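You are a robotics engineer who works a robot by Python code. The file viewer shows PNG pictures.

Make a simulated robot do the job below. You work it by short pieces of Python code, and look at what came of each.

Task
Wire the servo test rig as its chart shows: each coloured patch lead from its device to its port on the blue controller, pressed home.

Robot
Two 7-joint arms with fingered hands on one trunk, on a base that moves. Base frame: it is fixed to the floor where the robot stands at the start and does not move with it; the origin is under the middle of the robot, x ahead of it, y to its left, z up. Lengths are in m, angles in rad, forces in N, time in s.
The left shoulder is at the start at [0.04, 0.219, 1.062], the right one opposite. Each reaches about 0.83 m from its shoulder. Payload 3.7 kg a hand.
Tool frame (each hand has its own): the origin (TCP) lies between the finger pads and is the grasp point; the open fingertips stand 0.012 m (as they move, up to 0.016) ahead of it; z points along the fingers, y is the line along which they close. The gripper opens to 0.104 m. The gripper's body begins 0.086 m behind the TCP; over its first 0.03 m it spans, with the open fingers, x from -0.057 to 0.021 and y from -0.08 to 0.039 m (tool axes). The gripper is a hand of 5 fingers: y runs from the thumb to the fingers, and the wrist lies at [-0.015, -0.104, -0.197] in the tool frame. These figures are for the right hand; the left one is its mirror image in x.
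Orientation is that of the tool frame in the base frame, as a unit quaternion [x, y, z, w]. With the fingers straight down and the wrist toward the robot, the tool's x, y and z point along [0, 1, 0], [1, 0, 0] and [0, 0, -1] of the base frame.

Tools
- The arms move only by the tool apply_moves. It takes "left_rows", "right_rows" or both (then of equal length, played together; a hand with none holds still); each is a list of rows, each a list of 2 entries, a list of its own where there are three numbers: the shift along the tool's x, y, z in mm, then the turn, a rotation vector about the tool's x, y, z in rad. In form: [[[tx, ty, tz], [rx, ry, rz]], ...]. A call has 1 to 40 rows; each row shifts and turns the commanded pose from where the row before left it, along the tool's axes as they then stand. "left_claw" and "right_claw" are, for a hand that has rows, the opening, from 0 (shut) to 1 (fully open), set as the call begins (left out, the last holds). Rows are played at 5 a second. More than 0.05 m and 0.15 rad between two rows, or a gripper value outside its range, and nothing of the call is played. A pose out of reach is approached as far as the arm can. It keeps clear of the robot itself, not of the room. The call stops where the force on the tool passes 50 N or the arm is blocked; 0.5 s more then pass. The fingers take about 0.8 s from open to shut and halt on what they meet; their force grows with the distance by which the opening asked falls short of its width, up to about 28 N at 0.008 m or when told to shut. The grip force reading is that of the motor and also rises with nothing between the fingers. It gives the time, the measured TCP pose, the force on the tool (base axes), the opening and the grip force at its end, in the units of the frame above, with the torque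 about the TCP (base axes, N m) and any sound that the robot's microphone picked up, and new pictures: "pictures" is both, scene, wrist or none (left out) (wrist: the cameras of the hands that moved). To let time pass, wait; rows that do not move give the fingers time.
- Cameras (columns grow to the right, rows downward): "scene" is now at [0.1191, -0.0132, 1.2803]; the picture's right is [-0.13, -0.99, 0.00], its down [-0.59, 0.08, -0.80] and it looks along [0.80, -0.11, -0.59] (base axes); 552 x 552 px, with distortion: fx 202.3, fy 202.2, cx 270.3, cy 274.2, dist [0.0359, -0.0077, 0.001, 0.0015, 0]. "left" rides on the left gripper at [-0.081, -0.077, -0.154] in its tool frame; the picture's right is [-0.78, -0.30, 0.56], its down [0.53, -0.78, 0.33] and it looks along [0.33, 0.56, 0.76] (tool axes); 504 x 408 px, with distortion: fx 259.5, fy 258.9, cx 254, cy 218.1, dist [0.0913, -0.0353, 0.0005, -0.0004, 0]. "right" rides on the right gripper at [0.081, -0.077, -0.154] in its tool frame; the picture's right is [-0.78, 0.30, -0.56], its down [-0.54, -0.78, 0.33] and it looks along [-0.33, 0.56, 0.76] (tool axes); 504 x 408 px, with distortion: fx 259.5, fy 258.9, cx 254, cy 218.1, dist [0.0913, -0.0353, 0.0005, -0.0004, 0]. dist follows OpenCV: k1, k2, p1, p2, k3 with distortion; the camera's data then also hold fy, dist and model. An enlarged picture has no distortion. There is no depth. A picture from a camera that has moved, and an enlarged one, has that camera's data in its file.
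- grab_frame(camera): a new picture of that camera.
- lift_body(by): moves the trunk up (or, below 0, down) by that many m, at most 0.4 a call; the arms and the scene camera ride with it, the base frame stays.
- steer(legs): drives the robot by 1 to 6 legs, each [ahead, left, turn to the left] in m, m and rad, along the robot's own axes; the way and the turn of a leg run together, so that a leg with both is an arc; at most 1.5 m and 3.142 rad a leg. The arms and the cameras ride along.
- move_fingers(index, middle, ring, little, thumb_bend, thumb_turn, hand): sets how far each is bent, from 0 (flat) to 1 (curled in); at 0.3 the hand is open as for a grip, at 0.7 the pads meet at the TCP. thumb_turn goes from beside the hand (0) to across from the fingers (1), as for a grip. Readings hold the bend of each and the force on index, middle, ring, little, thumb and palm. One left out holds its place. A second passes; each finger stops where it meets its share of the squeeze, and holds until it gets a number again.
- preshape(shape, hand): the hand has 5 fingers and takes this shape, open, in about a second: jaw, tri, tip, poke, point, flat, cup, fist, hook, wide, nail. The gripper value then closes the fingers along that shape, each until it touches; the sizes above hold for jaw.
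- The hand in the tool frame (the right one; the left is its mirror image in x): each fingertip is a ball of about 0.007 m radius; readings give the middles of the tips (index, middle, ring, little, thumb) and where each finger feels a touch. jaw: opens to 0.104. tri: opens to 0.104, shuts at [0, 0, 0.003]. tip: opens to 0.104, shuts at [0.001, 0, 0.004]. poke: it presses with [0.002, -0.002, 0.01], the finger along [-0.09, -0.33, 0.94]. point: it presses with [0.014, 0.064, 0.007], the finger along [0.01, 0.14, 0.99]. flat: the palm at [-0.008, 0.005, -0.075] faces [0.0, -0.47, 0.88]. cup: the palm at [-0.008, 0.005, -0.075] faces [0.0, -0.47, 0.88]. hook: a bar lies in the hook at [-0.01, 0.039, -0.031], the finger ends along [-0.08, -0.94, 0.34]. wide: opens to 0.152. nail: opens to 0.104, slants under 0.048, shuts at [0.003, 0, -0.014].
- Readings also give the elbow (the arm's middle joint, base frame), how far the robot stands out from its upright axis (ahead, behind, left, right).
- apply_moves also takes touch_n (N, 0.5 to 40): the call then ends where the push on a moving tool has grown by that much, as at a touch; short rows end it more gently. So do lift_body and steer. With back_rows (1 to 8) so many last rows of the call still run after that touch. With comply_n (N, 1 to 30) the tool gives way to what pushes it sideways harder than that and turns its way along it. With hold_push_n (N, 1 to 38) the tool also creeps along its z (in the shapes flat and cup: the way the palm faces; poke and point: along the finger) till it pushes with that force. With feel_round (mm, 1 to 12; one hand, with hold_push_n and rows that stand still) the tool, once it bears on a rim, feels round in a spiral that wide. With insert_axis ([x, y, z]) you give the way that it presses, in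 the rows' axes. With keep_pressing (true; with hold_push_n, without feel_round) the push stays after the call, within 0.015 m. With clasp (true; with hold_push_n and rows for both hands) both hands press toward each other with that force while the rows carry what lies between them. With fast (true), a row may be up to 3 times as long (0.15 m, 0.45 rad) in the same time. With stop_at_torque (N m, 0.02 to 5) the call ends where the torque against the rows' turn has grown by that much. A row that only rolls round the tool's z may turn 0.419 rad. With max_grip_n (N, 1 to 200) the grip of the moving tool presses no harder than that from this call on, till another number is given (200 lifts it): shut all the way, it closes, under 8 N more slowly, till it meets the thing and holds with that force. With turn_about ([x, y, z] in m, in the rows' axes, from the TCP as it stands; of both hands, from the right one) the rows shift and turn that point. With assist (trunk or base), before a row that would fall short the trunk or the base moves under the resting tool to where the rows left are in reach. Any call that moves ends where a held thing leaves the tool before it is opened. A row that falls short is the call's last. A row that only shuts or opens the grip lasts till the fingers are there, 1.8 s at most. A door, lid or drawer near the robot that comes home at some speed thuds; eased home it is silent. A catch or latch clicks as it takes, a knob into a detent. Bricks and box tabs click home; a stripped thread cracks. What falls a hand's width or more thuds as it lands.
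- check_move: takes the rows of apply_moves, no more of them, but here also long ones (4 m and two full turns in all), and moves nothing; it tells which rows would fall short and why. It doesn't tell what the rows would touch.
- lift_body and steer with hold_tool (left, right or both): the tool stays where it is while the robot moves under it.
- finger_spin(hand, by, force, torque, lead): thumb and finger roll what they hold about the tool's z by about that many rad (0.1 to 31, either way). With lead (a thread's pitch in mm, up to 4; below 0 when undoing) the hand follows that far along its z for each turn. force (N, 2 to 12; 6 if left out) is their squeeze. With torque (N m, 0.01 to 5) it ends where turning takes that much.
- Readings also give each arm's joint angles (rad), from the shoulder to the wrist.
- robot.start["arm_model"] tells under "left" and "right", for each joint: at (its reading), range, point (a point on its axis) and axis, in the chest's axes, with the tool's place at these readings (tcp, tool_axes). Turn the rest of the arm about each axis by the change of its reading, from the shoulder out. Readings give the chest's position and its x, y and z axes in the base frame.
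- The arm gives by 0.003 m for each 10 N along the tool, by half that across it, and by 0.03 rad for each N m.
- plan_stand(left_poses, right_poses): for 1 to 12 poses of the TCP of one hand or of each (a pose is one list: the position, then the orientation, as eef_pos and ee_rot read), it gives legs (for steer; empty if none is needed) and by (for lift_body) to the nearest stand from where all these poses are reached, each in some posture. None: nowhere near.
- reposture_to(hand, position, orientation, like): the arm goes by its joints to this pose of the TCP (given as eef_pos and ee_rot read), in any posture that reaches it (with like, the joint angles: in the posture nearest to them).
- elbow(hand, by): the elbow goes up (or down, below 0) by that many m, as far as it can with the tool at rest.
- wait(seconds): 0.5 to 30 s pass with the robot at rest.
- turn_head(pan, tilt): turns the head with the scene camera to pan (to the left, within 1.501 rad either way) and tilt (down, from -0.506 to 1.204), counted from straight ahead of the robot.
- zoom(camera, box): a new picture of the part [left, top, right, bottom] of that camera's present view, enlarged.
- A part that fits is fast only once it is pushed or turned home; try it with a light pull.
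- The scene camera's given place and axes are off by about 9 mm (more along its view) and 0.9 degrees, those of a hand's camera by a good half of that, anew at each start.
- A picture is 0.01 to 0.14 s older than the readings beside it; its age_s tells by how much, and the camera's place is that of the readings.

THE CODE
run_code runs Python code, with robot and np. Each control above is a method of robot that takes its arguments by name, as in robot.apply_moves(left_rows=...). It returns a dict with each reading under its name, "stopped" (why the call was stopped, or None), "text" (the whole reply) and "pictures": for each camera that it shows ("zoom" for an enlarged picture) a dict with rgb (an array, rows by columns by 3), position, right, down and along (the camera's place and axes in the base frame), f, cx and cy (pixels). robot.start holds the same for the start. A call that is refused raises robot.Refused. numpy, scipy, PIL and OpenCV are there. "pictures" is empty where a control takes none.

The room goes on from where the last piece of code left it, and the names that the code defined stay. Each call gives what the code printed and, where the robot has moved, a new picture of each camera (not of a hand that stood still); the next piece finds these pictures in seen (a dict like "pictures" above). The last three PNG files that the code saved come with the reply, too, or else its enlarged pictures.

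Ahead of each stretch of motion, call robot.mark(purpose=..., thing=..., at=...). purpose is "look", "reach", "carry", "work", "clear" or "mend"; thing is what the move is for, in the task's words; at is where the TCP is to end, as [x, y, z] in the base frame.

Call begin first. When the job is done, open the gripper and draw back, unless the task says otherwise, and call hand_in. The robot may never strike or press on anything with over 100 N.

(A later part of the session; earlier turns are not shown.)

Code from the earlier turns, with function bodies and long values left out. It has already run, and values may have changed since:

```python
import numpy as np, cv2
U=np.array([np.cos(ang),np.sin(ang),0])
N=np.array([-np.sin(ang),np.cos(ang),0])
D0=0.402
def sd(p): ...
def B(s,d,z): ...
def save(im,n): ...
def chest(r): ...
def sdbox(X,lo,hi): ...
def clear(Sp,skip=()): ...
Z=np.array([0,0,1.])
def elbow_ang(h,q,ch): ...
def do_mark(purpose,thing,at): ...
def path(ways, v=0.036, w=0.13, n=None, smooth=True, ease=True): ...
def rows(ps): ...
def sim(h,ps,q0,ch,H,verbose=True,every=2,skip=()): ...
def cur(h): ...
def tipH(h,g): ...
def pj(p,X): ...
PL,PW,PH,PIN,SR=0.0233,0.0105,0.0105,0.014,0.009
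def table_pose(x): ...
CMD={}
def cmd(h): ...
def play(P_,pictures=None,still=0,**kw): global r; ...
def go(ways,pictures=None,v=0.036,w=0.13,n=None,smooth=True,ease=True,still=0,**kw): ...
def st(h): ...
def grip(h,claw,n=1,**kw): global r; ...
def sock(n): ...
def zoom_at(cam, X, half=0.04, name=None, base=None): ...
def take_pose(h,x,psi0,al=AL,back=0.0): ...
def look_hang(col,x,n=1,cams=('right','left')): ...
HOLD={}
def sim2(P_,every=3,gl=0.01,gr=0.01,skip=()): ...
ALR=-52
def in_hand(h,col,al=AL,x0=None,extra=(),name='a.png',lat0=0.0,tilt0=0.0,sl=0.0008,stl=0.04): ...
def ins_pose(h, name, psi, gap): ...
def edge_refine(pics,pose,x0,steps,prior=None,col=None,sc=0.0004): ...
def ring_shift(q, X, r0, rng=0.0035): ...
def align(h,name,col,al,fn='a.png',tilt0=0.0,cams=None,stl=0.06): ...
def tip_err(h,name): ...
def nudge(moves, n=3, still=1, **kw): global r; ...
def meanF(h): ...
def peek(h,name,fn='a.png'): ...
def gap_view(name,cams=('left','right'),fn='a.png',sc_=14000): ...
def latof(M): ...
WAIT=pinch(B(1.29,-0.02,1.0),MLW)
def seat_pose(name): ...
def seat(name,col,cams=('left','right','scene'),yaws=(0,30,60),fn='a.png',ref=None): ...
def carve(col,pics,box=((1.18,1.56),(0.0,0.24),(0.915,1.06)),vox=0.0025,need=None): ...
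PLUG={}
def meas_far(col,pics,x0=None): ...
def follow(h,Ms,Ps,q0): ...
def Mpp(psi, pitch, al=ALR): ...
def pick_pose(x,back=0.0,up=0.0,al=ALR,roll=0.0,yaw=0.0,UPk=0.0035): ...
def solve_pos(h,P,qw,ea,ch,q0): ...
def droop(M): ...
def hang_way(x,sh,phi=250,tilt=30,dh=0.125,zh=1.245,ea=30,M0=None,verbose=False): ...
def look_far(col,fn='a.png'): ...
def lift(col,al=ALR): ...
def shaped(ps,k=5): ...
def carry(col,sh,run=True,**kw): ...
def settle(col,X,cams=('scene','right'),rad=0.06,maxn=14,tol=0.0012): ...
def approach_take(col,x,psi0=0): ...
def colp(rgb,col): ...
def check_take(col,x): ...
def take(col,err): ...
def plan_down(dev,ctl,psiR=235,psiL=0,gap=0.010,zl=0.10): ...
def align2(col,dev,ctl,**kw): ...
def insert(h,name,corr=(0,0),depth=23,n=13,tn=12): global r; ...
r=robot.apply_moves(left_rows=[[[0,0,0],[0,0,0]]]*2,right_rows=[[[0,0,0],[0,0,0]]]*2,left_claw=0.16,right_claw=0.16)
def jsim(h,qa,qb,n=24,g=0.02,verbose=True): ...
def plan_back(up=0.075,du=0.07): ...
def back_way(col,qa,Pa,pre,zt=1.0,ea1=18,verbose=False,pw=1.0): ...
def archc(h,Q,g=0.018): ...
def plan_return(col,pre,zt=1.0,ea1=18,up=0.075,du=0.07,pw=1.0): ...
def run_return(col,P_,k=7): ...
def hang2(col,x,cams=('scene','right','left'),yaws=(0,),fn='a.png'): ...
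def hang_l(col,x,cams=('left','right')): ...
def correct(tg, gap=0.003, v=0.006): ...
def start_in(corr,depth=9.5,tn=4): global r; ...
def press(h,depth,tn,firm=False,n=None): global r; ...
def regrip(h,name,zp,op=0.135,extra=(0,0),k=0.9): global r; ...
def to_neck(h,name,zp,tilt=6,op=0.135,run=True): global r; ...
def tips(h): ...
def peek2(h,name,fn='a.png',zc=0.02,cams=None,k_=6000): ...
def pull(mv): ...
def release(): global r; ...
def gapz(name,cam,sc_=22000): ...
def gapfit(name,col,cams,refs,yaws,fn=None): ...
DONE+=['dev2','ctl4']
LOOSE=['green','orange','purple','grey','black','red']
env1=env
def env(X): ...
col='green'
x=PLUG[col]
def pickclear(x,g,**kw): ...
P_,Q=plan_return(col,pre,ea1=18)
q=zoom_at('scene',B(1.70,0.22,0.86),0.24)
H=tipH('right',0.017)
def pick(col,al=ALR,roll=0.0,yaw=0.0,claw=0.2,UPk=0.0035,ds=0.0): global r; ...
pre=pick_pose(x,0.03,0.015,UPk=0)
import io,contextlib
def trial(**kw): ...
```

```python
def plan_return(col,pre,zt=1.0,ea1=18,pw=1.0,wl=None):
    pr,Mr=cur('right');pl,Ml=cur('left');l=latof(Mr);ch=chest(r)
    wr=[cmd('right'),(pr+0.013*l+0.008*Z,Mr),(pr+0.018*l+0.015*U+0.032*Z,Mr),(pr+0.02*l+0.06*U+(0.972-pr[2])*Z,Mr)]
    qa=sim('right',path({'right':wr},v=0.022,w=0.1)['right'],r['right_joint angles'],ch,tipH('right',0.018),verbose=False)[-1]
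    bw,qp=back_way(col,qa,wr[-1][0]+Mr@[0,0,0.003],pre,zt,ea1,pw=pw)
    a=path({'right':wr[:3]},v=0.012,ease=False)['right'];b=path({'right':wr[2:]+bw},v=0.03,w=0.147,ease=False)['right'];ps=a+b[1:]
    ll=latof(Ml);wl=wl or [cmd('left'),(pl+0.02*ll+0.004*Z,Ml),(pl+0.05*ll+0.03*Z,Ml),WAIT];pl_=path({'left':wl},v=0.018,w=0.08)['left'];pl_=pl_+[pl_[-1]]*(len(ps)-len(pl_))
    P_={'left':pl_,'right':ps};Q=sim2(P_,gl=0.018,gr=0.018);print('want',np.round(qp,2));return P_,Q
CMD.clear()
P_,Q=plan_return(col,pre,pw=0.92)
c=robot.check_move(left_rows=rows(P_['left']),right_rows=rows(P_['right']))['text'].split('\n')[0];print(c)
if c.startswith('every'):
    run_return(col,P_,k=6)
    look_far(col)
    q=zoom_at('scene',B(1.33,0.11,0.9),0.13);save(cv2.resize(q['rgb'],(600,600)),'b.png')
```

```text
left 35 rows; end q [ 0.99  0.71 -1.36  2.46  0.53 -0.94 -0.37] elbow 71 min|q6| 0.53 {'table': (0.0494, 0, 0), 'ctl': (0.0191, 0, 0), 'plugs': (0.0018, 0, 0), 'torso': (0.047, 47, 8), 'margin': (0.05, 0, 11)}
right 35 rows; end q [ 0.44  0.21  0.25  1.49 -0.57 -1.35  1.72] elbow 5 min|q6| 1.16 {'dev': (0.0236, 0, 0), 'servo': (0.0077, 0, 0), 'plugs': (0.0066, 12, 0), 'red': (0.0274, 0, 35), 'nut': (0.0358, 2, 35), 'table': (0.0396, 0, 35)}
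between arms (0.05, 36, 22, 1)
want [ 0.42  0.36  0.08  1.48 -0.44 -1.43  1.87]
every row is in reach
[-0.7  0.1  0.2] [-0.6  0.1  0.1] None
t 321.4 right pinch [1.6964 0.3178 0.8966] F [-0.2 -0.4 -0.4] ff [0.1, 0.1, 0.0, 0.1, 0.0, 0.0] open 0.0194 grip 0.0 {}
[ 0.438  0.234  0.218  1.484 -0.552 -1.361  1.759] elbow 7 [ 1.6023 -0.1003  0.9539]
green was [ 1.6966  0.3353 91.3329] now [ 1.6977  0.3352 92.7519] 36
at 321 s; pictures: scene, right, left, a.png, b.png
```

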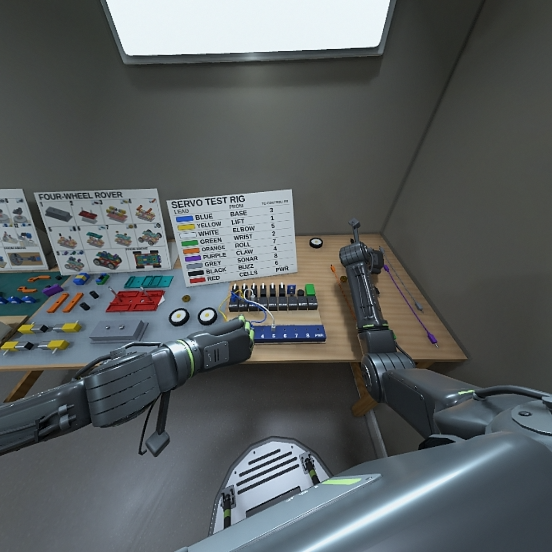

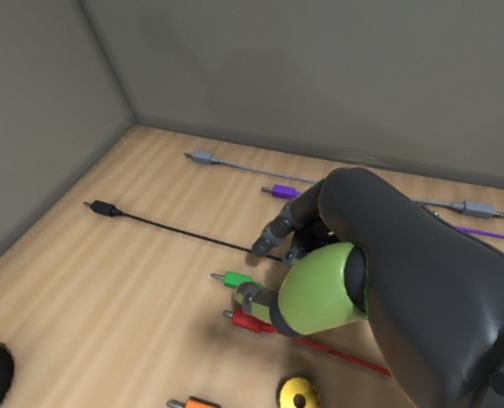

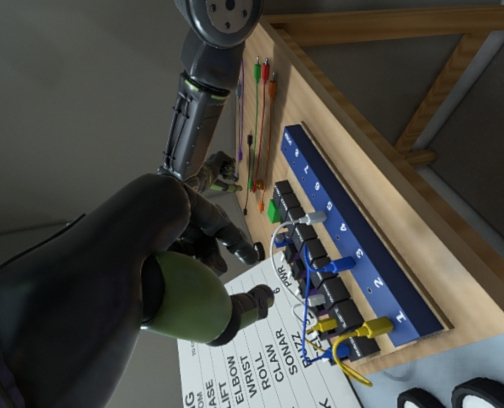

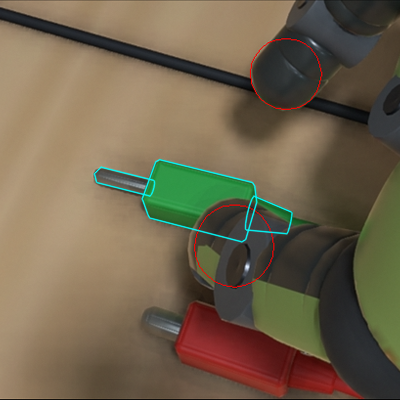

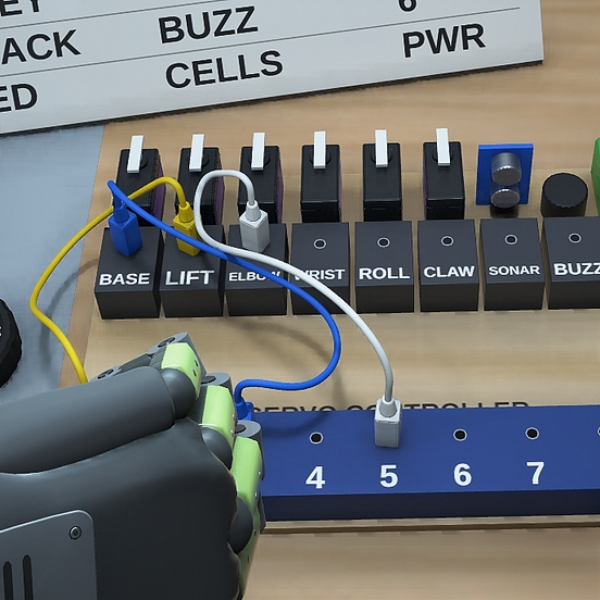

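```python
ok=pick(col,claw=0.155,UPk=0.0,ds=0.0003)
if ok and 0.002<r['right_opening']<0.012:
    do_mark('carry',col+' lead',cur('right')[0]+0.045*Z);lift(col)
```

```text
STOPPED stopped in row 6 (right hand): the force on the tool changed by as much as was asked; the 
t 324.9 right pinch [1.6986 0.3353 0.8601] F [ 0.1 -1.2  1.4] ff [0.1, 0.1, 0.0, 0.1, 1.4, 0.0] open 0.0196 grip 0.0 {'right_touch': [None, None, None, None, [-0.0046, -0.0178, 0.0096]]}
t 326.9 right pinch [1.6983 0.3353 0.8601] F [-0.9 -0.2 -0.2] ff [10.3, 0.1, 0.1, 0.0, 10.6, 0.0] open 0.0072 grip 10.9 {'right_mean force': [-0.02, -0.04, 1.0], 'right_touch': [[0.0019, 0.0062, 0.0037], None, None, None, [0.0021, -0.005, 0.0033]]}
t 328.4 right pinch [1.6957 0.3275 0.9052] F [-0.4 -0.7 -0.7] ff [10.3, 0.1, 0.0, 0.1, 10.3, 0.0] open 0.0072 grip 11.4 {'right_touch': [[0.0019, 0.006, 0.0034], None, None, None, [0.0015, -0.0046, 0.003]]}
in hand right mm [ 1.  -0.5  3.9] deg [-3.4  0.3 -3.2] score 30 tip [1.6924 0.354  0.9015]
expected [-0.0659 -0.6357  3.882 ]
at 328 s; pictures: scene, right, a.png
```

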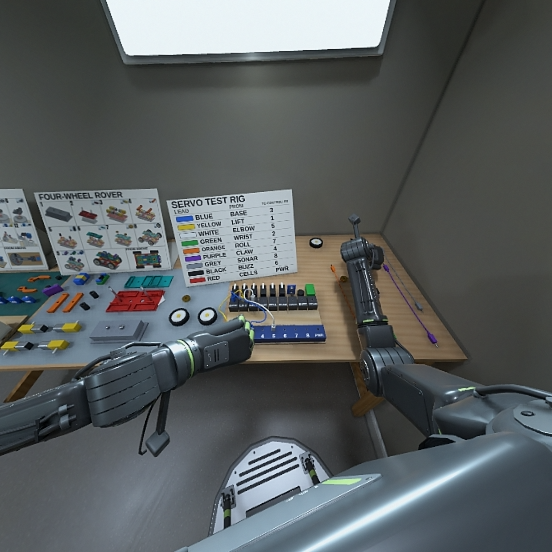

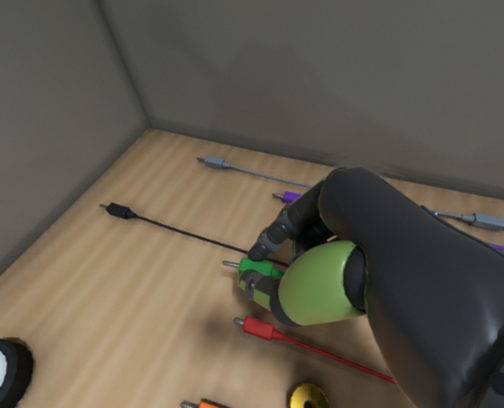

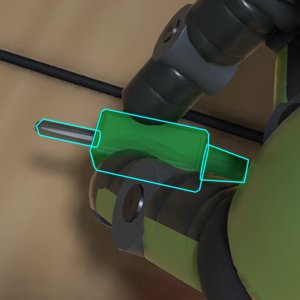

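```python
P_=carry(col,sh=1.385,run=True)
Xb=settle(col,B(1.358,0.137,1.017))
xb=look_hang(col,np.r_[sd(Xb),0,0,-20],1,('scene','right'))
xb2=hang2(col,xb,cams=('scene','right'))
```

```text
right 38 rows; end q [ 1.14  0.59 -0.23  2.01  1.55 -1.81 -1.67] elbow 29 min|q6| 1.35 {'table': (0.0482, 12, 0), 'red': (0.0371, 0, 0), 'nut': (0.0467, 2, 0), 'margin': (0.17, 0, 19)}
every row is in reach 38
right off by [-0.0004 -0.0001 -0.002 ] 0.005
t 336.3 right pinch [1.3846 0.1249 1.243 ] F [-0.9 -0.1 -0.5] ff [10.1, 0.0, 0.1, 0.0, 10.0, 0.1] open 0.0083 grip 11.0 {'right_touch': [[0.001, 0.006, 0.0036], None, None, None, [0.0013, -0.0056, 0.0029]]}
[1.169, 0.675, -0.319, 2.016, 1.604, -1.71, -1.677] [1.6895 0.0183 1.1454]
settled after 5 [1.358 0.137 1.027] 0.0005
hanging green [  1.3586   0.137    1.0212   0.0417  -0.0038 -39.0251] score 42
hang [  1.3586   0.1369   1.0211   0.0365   0.0001 -38.9762] sc 84
at 340 s; pictures: scene, right, a.png
```

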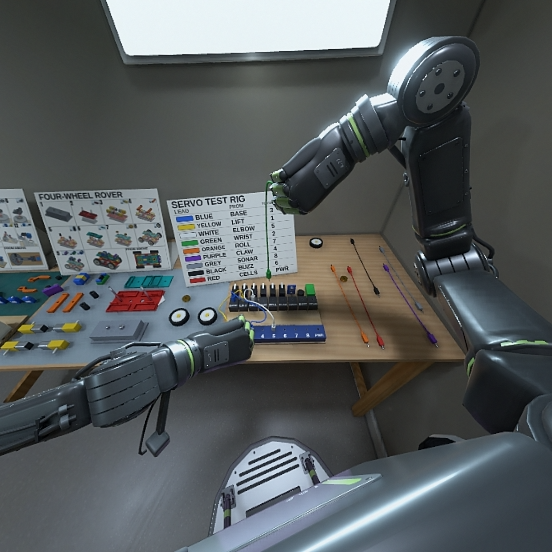

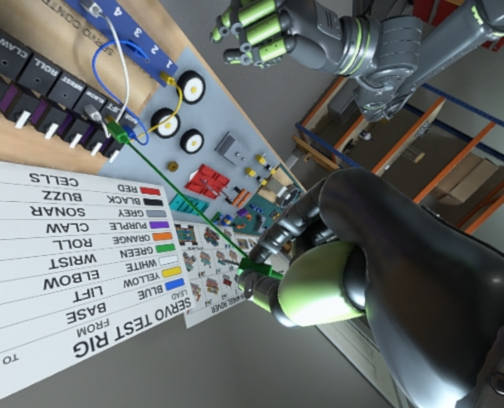

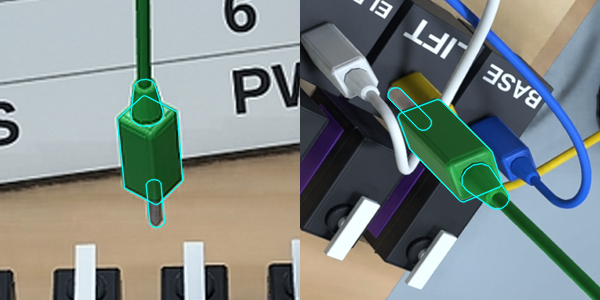

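```python
def approach_take(col,x,psi=None):
    y=np.array(x,float)
    if psi is not None: y[5]=psi
    w2=take_pose('left',y,y[5]);w1=take_pose('left',y,y[5],back=0.045)
    P_=path({'left':[cmd('left'),w1,w2]},v=0.024,w=0.1);Q=sim2(P_,gl=0.024)
    c=robot.check_move(left_rows=rows(P_['left']))['text'].split('\n')[0];print(c)
    if not c.startswith('every') or min(abs(q[5]) for q in Q['left'])<0.35: return None,None
    do_mark('reach',col+' lead',w2[0]);play(P_,left_claw=0.32,still=2)
    y,e,im=hang_l(col,x);save(im,'a.png');return y,e
xb,err=approach_take(col,xb2,psi=-34)
```

```text
left 10 rows; end q [ 1.32  0.35 -1.42  1.51  2.04 -0.75 -1.93] elbow 78 min|q6| 0.49 {'torso': (0.05, 47, 0), 'margin': (0.05, 0, 0)}
every row is in reach
plug [  1.3588   0.1343   1.0198   0.0491   0.0056 -34.8478] sc 82 err [ 0.3 -3.1 -1.7]
at 345 s; pictures: scene, left, a.png
```

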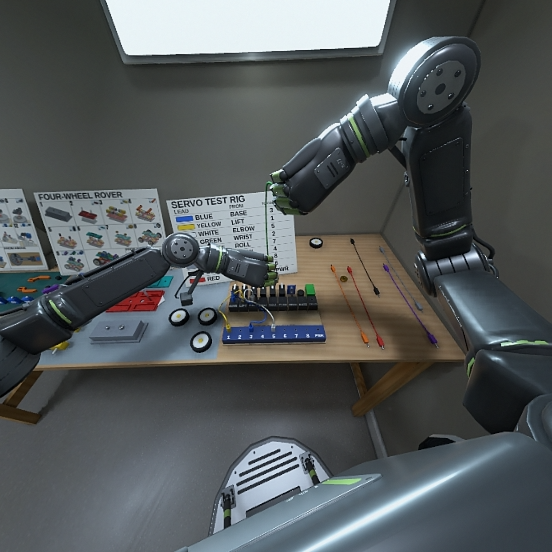

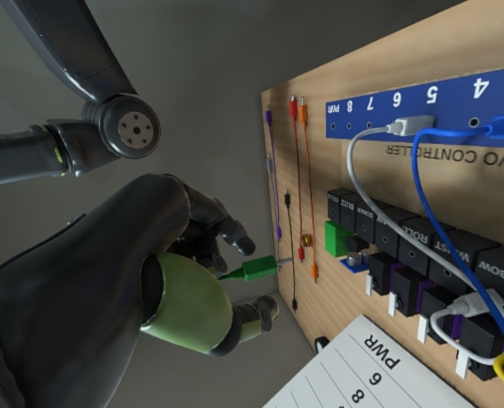

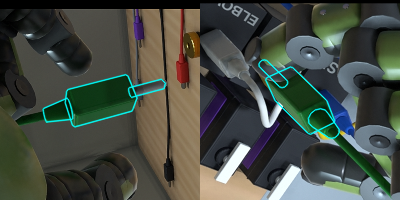

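```python
take(col,[0.3,-3.3,1.0])
HOLD['right']=in_hand('right',col,ALR,x0=np.array([0.001,-0.0005,0.0038,0,0,-0.05]),lat0=0.0038,name='b.png')
for pl in(0,-10,10):
    P_=plan_down('dev3','ctl1',psiR=235,psiL=pl,gap=0.006)
    p,M=ins_pose('left','ctl1',pl,-0.016);H=tipH('left',0.016);print(pl,clear(np.c_[H[:,:3]@M.T+p,H[:,3]]))
```

```text
t 349.0 left pinch [1.3577 0.1341 1.0267] F [ 0.4 -1.1 -0.2] ff [22.7, 0.0, 0.0, 0.1, 22.7, 0.0] open 0.0042 grip 23.7 {'left_mean force': [0.09, 0.0, 0.12], 'left_touch': [[-0.0007, 0.0055, 0.0037], None, None, None, [0.0012, -0.0061, 0.0036]]}
in hand left mm [ 5.9 -1.8  0.1] deg [ 2.3  1.7 -9.6] score 39 tip [1.3541 0.1382 0.9955]
in hand right mm [ 1.9 -0.7  2.9] deg [3.5 0.4 0.1] score 25 tip [1.3882 0.1407 1.2201]
left 17 rows; end q [ 0.92  0.72 -1.46  2.07  0.47 -0.44 -0.38] elbow 76 min|q6| 0.37 {'margin': (0.26, 0, 10), 'plugs': (0.007, 2, 17), 'ctl': (0.0289, 0, 17)}
right 17 rows; end q [ 0.5   0.51 -0.36  1.53  1.6  -1.38 -2.28] elbow 38 min|q6| 1.38 {'margin': (0.3, 0, 0), 'plugs': (0.0183, 12, 17), 'dev': (0.0252, 12, 17), 'servo': (0.0134, 0, 17)}
span [0.22, 0.2, 0.17, 0.15, 0.15, 0.15, 0.14, 0.13, 0.13] every row is in reach
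0 {'table': (0.0362, 0), 'ctl': (0.0059, 0), 'plugs': (-0.0019, 2)}
left 17 rows; end q [ 1.12  0.74 -1.66  1.98  0.98 -0.23 -0.82] elbow 88 min|q6| 0.23 {'plugs': (0.0047, 2, 17), 'ctl': (0.0289, 0, 17)}
right 17 rows; end q [ 0.5   0.51 -0.36  1.53  1.6  -1.38 -2.28] elbow 38 min|q6| 1.38 {'margin': (0.3, 0, 0), 'plugs': (0.0183, 12, 17), 'dev': (0.0252, 12, 17), 'servo': (0.0134, 0, 17)}
span [0.22, 0.2, 0.17, 0.15, 0.15, 0.15, 0.14, 0.13, 0.13] every row is in reach
-10 {'table': (0.0362, 0), 'ctl': (0.0059, 0), 'plugs': (-0.0059, 3)}
left 17 rows; end q [ 0.81  0.66 -1.4   2.13  0.17 -0.66 -0.11] elbow 70 min|q6| 0.36 {'margin': (0.2, 0, 11), 'plugs': (0.0097, 13, 17), 'ctl': (0.0289, 0, 17)}
right 17 rows; end q [ 0.5   0.51 -0.36  1.53  1.6  -1.38 -2.28] elbow 38 min|q6| 1.38 {'margin': (0.3, 0, 0), 'plugs': (0.0183, 12, 17), 'dev': (0.0252, 12, 17), 'servo': (0.0134, 0, 17)}
between arms (0.059, 54, 18, 7)
span [0.22, 0.2, 0.17, 0.15, 0.14, 0.15, 0.14, 0.13, 0.13] every row is in reach
10 {'table': (0.0362, 0), 'ctl': (0.0059, 0), 'plugs': (-0.0028, 14)}
at 349 s; pictures: scene, left, a.png, b.png
```

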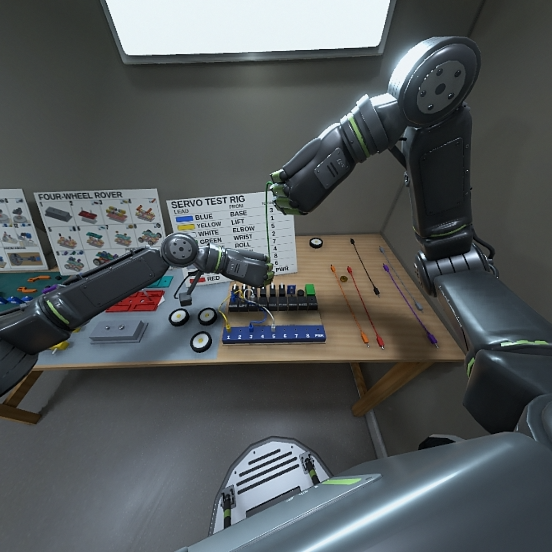

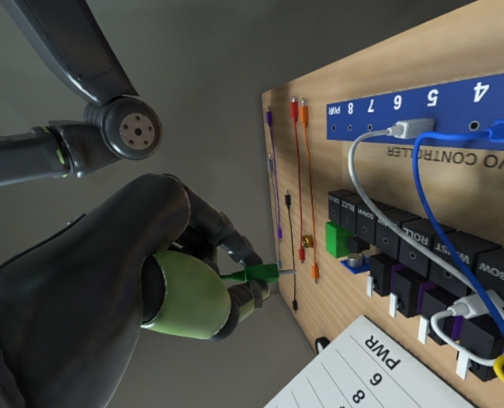

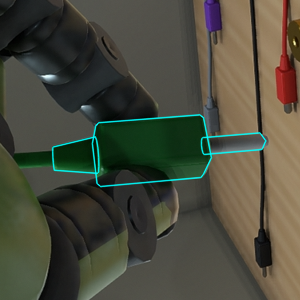

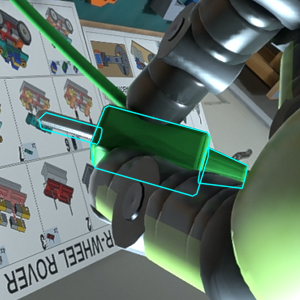

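```python
P_=plan_down('dev3','ctl1',psiR=235,psiL=4,gap=0.007)
do_mark('carry',col+' lead',P_['right'][-1][0]);play(P_,still=1);st('left');st('right')
align2(col,'dev3','ctl1')
```

```text
left 17 rows; end q [ 0.87  0.7  -1.42  2.1   0.34 -0.53 -0.26] elbow 73 min|q6| 0.38 {'margin': (0.24, 0, 10), 'plugs': (0.0086, 2, 17), 'ctl': (0.0299, 0, 17)}
right 17 rows; end q [ 0.5   0.51 -0.36  1.53  1.6  -1.38 -2.28] elbow 38 min|q6| 1.38 {'margin': (0.3, 0, 0), 'plugs': (0.0187, 12, 17), 'servo': (0.0142, 0, 17), 'dev': (0.0262, 12, 17)}
span [0.22, 0.2, 0.17, 0.15, 0.14, 0.15, 0.14, 0.13, 0.13] every row is in reach
left off by [-0.0012  0.0008 -0.0014] 0.005
right off by [-0.0003  0.0004 -0.0021] 0.007
t 352.8 left pinch [1.2718 0.054  0.9174] F [ 0.6  0.2 -0.5] ff [23.1, 0.0, 0.0, 0.0, 23.2, 0.0] open 0.0039 grip 23.9 {'left_touch': [[-0.0004, 0.0048, 0.0049], None, None, None, [0.0019, -0.0056, 0.0021]]}
t 352.8 right pinch [1.3382 0.159  0.9123] F [0.6 0.6 0.1] ff [10.0, 0.1, 0.0, 0.0, 10.0, 0.0] open 0.0079 grip 11.0 {'right_touch': [[0.0022, 0.0062, 0.0047], None, None, None, [0.0008, -0.0052, 0.0027]]}
left ctl1 [('left', [0.7, 0.1], 1.32), ('right', [-0.8, 0.3], 0.95)] hand mm [ 3.4 -2.4  0.8] deg [ 13.3  -0.6 -15.4] sc 77 | tip-socket mm [-4.7 -0.6  8. ] axis [-0.098 -0.025]
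right dev3 [('right', [-0.8, 0.3], 1.37), ('left', [0.8, 0.1], 0.97)] hand mm [ 0.9 -0.3  4.1] deg [ 0.9  4.9 -0.6] sc 58 | tip-socket mm [ 0.4 -0.   6. ] axis [ 0.078 -0.026]
at 353 s; pictures: scene, right, left, a.png
```

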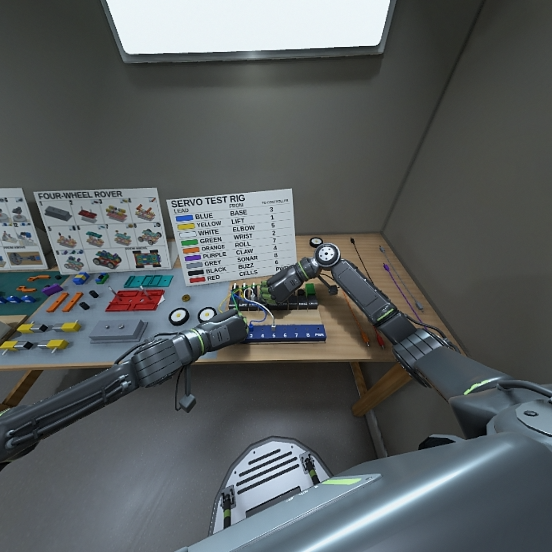

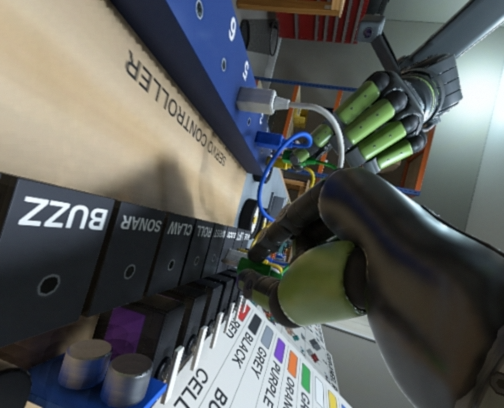

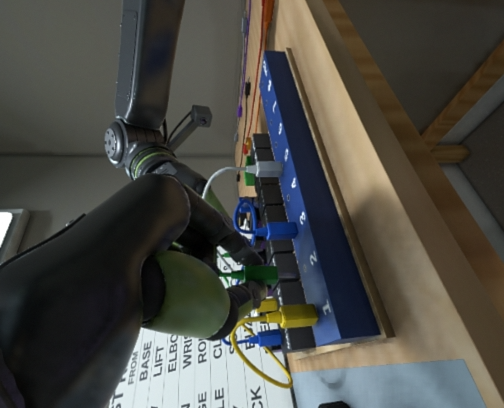

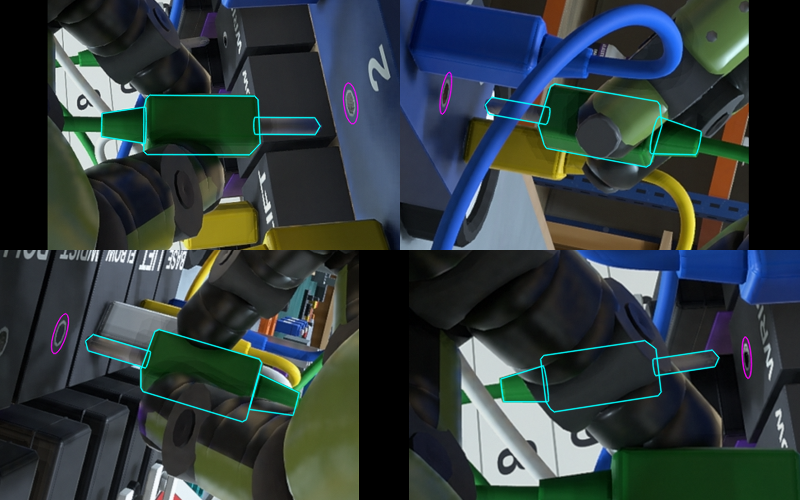

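```python
for pl in(4,8):
    p,M=ins_pose('left','ctl1',pl,-0.015);H=tipH('left',0.005);print(pl,clear(np.c_[H[:,:3]@M.T+p,H[:,3]]))
correct({'left':('ctl1',6),'right':('dev3',235)},gap=0.003)
align2(col,'dev3','ctl1')
a=peek('right','dev3',None);b=peek('left','ctl1',None)
save(np.hstack([a,b]),'b.png')
```

```text
4 {'table': (0.0364, 0), 'ctl': (0.0061, 0), 'plugs': (0.0036, 15)}
8 {'table': (0.0364, 0), 'ctl': (0.0061, 0), 'plugs': (0.0026, 16)}
left ctl1 [('left', [-0.9, -0.1], 1.11), ('right', [-0.4, -0.0], 0.53)] hand mm [ 4.4 -2.5 -0.2] deg [  7.4  -0.2 -13.9] sc 70 | tip-socket mm [2.7 1.2 2. ] axis [ 0.03  -0.001]
right dev3 [('right', [-0.2, -0.3], 1.12), ('left', [3.5, -3.5], 0.06)] hand mm [1.2 0.  4.4] deg [ 3.1  4.4 -2.8] sc 51 | tip-socket mm [0.6 0.6 3.1] axis [0.015 0.032]
at 355 s; pictures: scene, right, left, a.png, b.png
```

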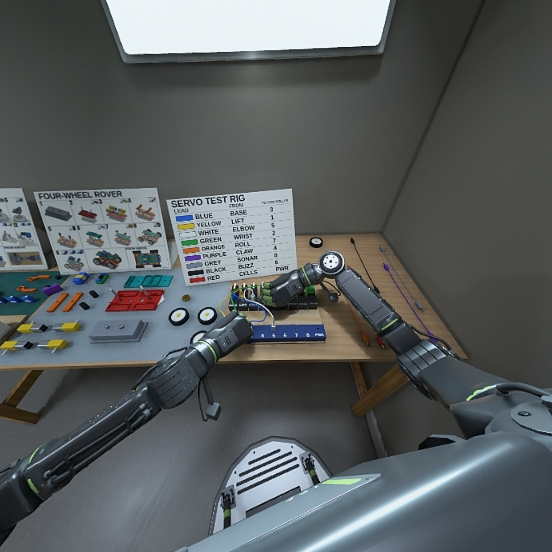

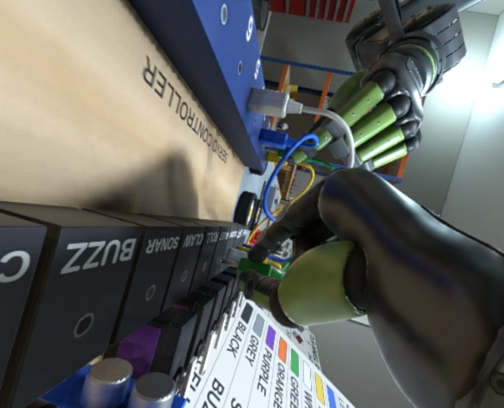

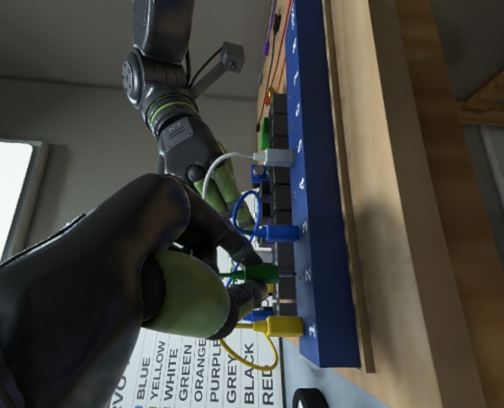

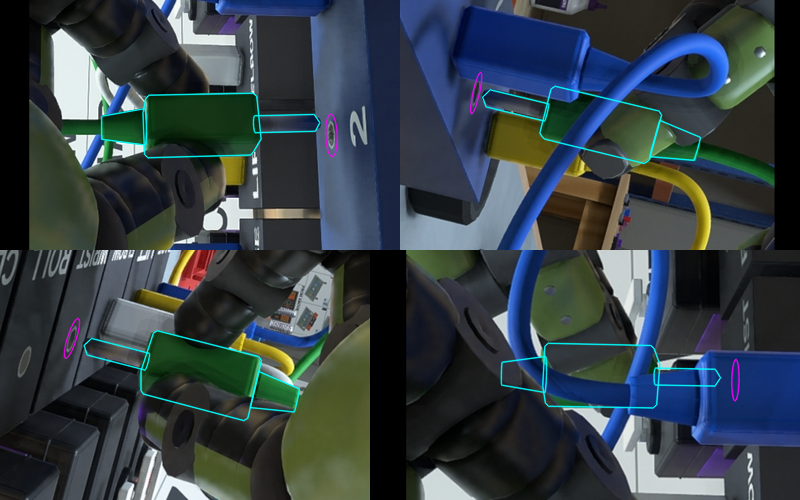

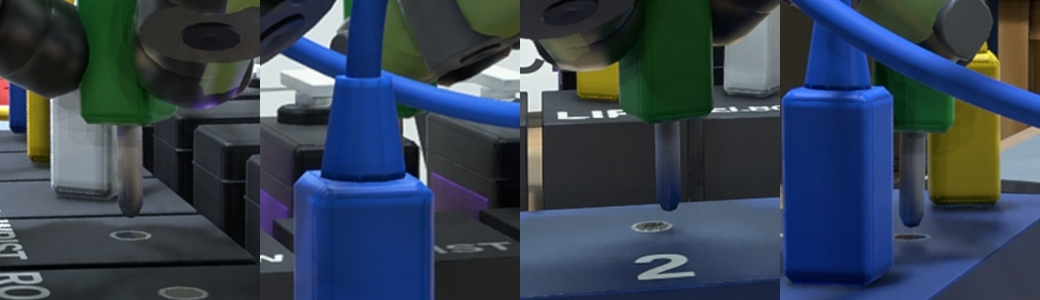

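```python
nudge({'left':[-2.7,-1.4,-0.4],'right':[-0.4,-0.3,-1.3]},n=2)
align2(col,'dev3','ctl1')
a=peek('right','dev3',None);b=peek('left','ctl1',None)
save(np.hstack([a,b]),'b.png')
```

```text
left ctl1 [('left', [-1.5, 0.1], 1.02), ('right', [-0.8, -1.0], 0.57)] hand mm [ 4.2 -2.4  0.8] deg [  5.8  -0.6 -14. ] sc 70 | tip-socket mm [ 0.7 -1.2  1.8] axis [ 0.031 -0.011]
right dev3 [('right', [-0.5, -1.0], 1.07), ('left', [-2.9, -1.1], 0.03)] hand mm [ 1.9 -0.1  4.5] deg [ 2.6  5.1 -3.5] sc 51 | tip-socket mm [0.8 0.7 1.5] axis [0.033 0.034]
at 356 s; pictures: scene, a.png, b.png
```

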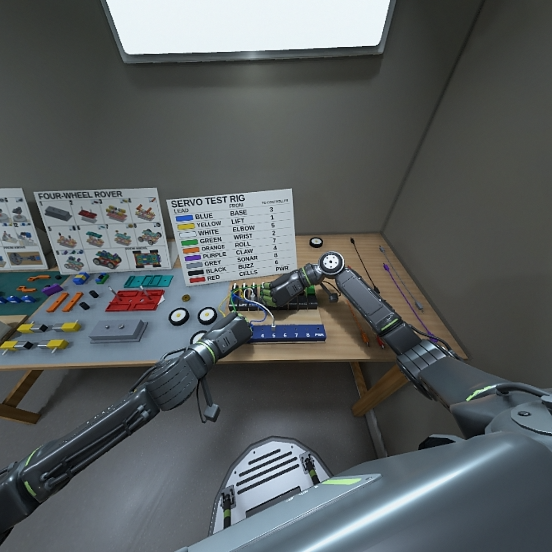

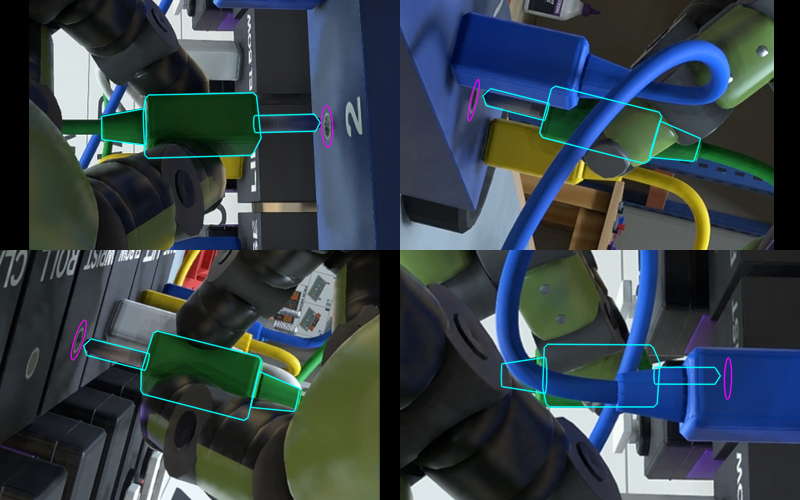

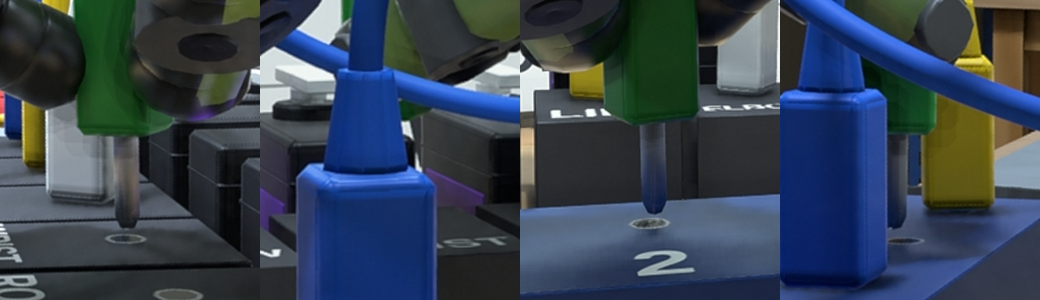

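```python
start_in({'left':(-0.6,0.7),'right':(-0.1,-0.2)},depth=10,tn=4.5)
a=peek('right','dev3',None);b=peek('left','ctl1',None)
save(np.hstack([a,b]),'b.png');tips('left');tips('right')
```

```text
stopped None None
t 357.1 left pinch [1.2713 0.0549 0.9018] F [ 0.3 -0.   3.3] ff [24.5, 0.1, 0.0, 0.0, 23.9, 0.0] open 0.0035 grip 24.0 {'left_touch': [[-0.0008, 0.0052, 0.0038], None, None, None, [0.0008, -0.0059, 0.0028]]}
t 357.1 right pinch [1.3387 0.1571 0.9007] F [-0.3 -0.6  3.1] ff [16.0, 0.0, 0.0, 0.1, 15.7, 0.0] open 0.0088 grip 22.3 {'right_touch': [[0.0031, 0.0054, 0.0027], None, None, None, [0.0025, -0.0057, 0.0037]]}
idx [1.2792 0.0574 0.9017] thumb [1.261  0.0513 0.9016] torque [ 0.03  0.01 -0.01]
idx [1.3345 0.1497 0.8986] thumb [1.3447 0.1648 0.8992] torque [-0.04 -0.02 -0.03]
at 357 s; pictures: scene, right, left, b.png
```

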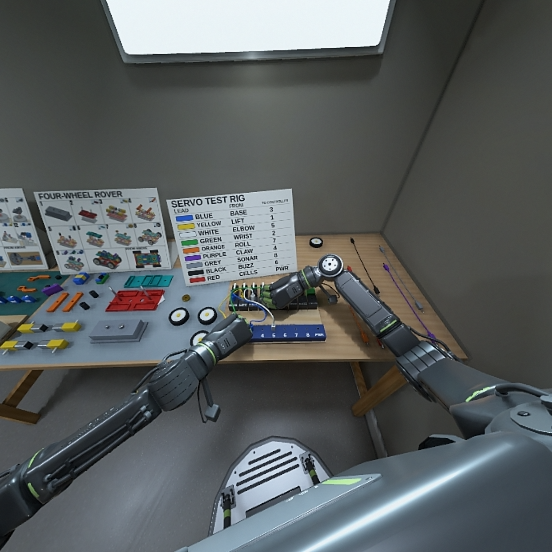

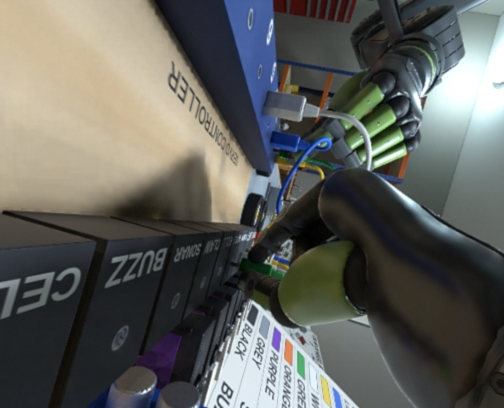

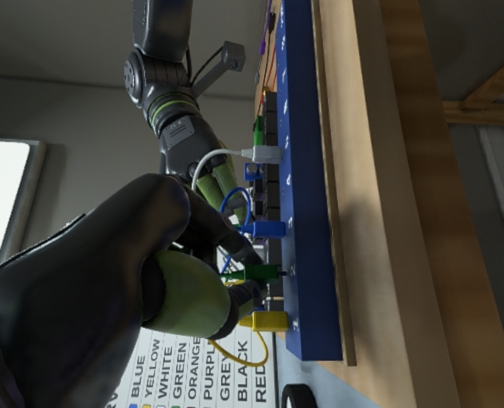

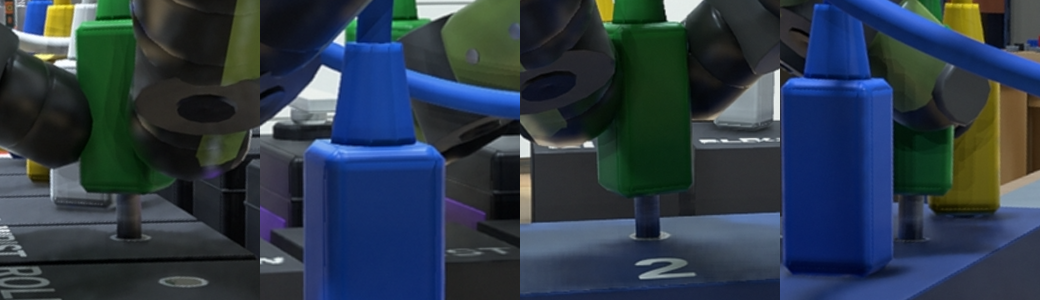

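```python
def neck_press(h,name,gap,yz=0.13,tn=20,inc=(0.16,0.03),plen=None,op=0.135,do=True):
    global r
    CMD.pop(h,None);p,M=cur(h);zp=0.880+gap+(plen or PL)+0.0065
    tilt=np.degrees(yz-M[2,1]);do_mark('work',col+' lead',sock(name)*[1,1,0]+Z*(zp-gap));to_neck(h,name,zp,tilt=tilt,op=op);tips(h)
    a=peek2(h,name,None,cams=(h,))
    if r['stopped'] or not do: save(a,'a.png');return
    grip(h,0.0,n=2,max_grip_n=16);st(h)
    if r[h+'_opening']<0.002 or r[h+'_opening']>0.009: print('odd opening');save(np.hstack([a,peek2(h,name,None)]),'a.png');return
    dp=1000*gap+14.5;nudge({h:[inc[0]*19,inc[1]*19,-dp]},n=8,still=0,touch_n=tn);print('heard',r.get('heard'));st(h);tips(h)
    save(np.hstack([a,peek2(h,name,None)]),'a.png')
print(cur('right')[1][2,1],cur('left')[1][2,1])
neck_press('right','dev3',0.0062)
```

```text
0.011704955164324182 0.2673206107251488
right 5 rows; end q [ 0.46  0.48 -0.3   1.47  1.71 -1.35 -2.33] elbow 35 min|q6| 1.30 {'table': (0.0435, 0, 0), 'ctl': (0.0481, 47, 0), 'dev': (0.0132, 0, 0), 'servo': (0.0044, 0, 0), 'plugs': (0.0158, 12, 3)}
right off by [-0.0005  0.     -0.0027] 0.001
t 358.7 right pinch [1.3359 0.1608 0.9133] F [ 0.1  0.8 -0.4] ff [0.1, 0.0, 0.0, 0.1, 0.2, 0.0] open 0.0142 grip 0.1 {}
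idx [1.3296 0.15   0.9127] thumb [1.3441 0.1712 0.9089] torque [ 0.01 -0.    0.01]
t 359.6 right pinch [1.3363 0.1618 0.9134] F [0.1 0.2 2.3] ff [5.8, 0.1, 0.0, 0.0, 6.0, 0.0] open 0.0094 grip 10.2 {'right_mean force': [0.06, -0.22, 0.49], 'right_touch': [[0.003, 0.0044, 0.0038], None, None, None, [0.0032, -0.005, 0.0039]]}
odd opening
at 360 s; pictures: scene, right, a.png
```

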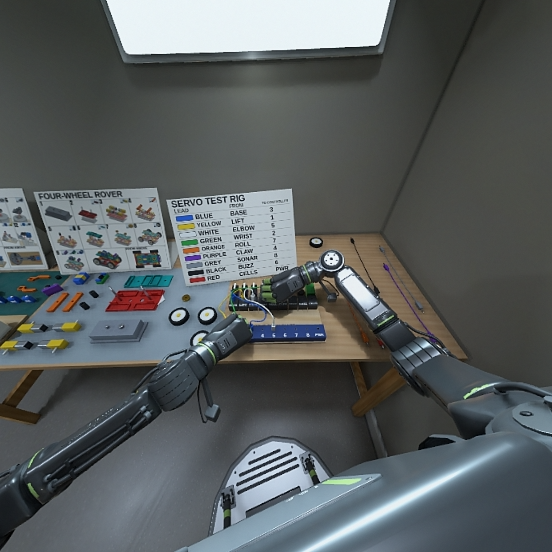

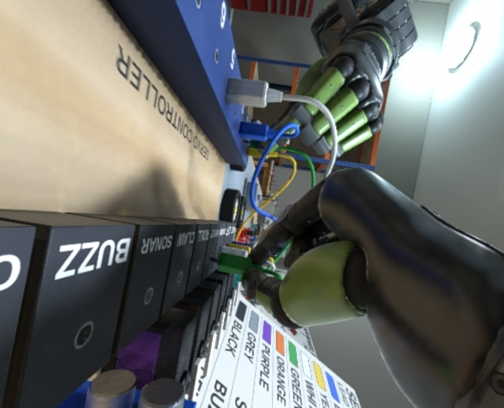

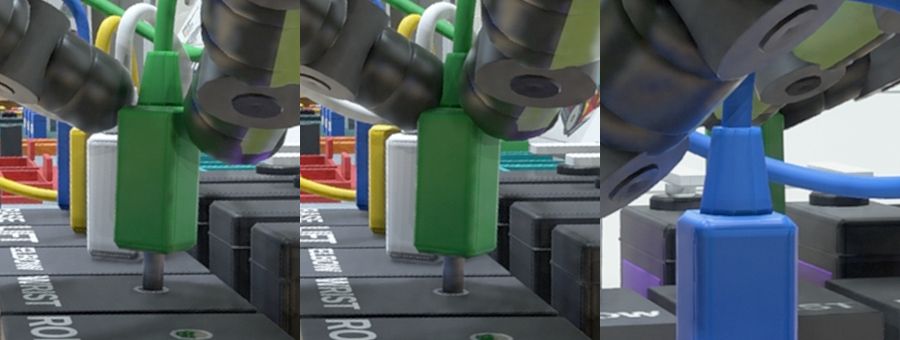

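```python
nudge({'right':[0,0,3.5]},n=1,still=1,right_claw=0.0,max_grip_n=16);st('right');tips('right')
a=peek2('right','dev3',None,cams=('right',))
nudge({'right':[3.0,0.5,-22]},n=9,still=0,touch_n=20);sr=r.get('heard');print('heard',sr);st('right');tips('right')
b=peek2('right','dev3',None,cams=('right',))
if sr=='snap':
    press('left',18,15);tips('left')
save(np.hstack([a,b,peek2('left','ctl1',None)]),'a.png')
```

```text
t 360.6 right pinch [1.3376 0.1616 0.9158] F [-0.2 -1.5 -2.8] ff [5.4, 0.0, 0.0, 0.1, 4.5, 0.0] open 0.0041 grip 11.1 {'right_touch': [[0.0007, 0.0034, 0.0047], None, None, None, [0.0005, -0.0042, 0.0042]]}
idx [1.3331 0.1548 0.9159] thumb [1.3439 0.1689 0.9155] torque [0.03 0.01 0.01]
heard snap
t 362.9 right pinch [1.3408 0.1591 0.9023] F [ 1.9 -5.   9.8] ff [11.8, 0.1, 0.0, 0.0, 11.5, 0.1] open 0.0027 grip 11.2 {'right_touch': [[-0.0003, 0.0067, 0.0045], None, None, None, [-0.0037, -0.002, 0.0029]], 'heard': 'snap'}
idx [1.3338 0.1499 0.9019] thumb [1.3422 0.1652 0.9075] torque [-0.03  0.05  0.02]
stopped None heard snap
t 364.7 left pinch [1.2734 0.0532 0.8932] F [-2.3  0.6 15.8] ff [24.1, 0.0, 0.1, 0.1, 25.7, 0.1] open 0.0039 grip 23.7 {'left_touch': [[-0.0015, 0.0047, 0.0037], None, None, None, [0.0018, -0.0054, 0.0015]], 'heard': 'snap'}
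idx [1.2814 0.0562 0.895 ] thumb [1.2626 0.051  0.8929] torque [ 0.06 -0.01  0.  ]
at 365 s; pictures: scene, right, left, a.png
```

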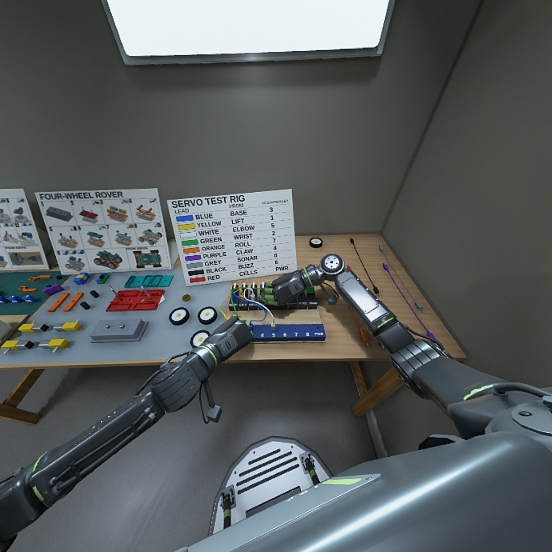

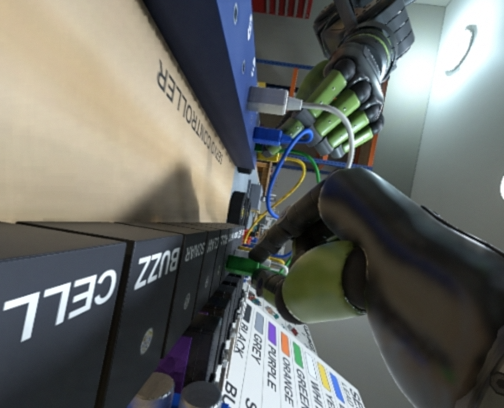

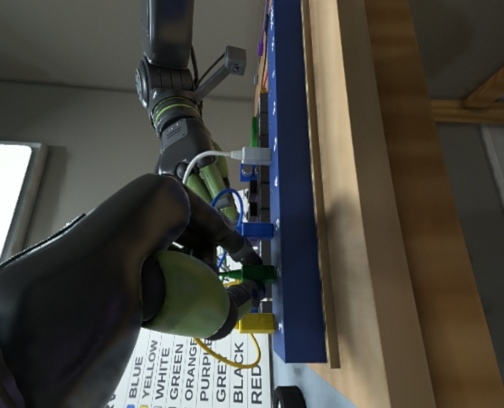

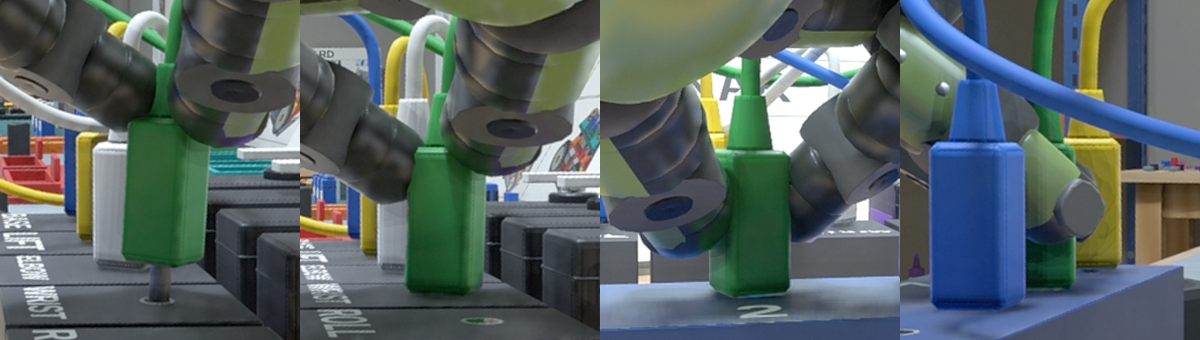

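```python
pull({'left':[0,0,13.2],'right':[-2.5,-2.0,11.5]})
save(np.hstack([gap_view('dev3',cams=('right',),fn=None),gap_view('ctl1',fn=None)]),'a.png');tips('right')
```

```text
left mean F [ 0.3 -1.1 -0. ] None
t 367.3 left pinch [1.2718 0.0542 0.8974] F [ 0.5 -2.3 -0.4] ff [24.6, 0.0, 0.0, 0.1, 24.8, 0.0] open 0.0027 grip 24.4 {'left_mean force': [-0.45, -1.02, -0.02], 'left_touch': [[0.0003, 0.0053, 0.0036], None, None, None, [0.0, -0.0061, 0.0026]]}
right mean F [ 2.5 -2.6  2.3] None
t 367.3 right pinch [1.3385 0.1591 0.9095] F [ 3.1 -2.5  1.7] ff [9.7, 0.0, 0.1, 0.1, 8.7, 0.0] open 0.001 grip 5.4 {'right_mean force': [0.37, -3.56, 2.34], 'right_touch': [[0.0018, 0.003, 0.0062], None, None, None, [0.0001, -0.0038, 0.0051]]}
idx [1.3347 0.1532 0.9083] thumb [1.3418 0.1661 0.9098] torque [ 0.   -0.02 -0.01]
at 367 s; pictures: scene, right, left, a.png
```

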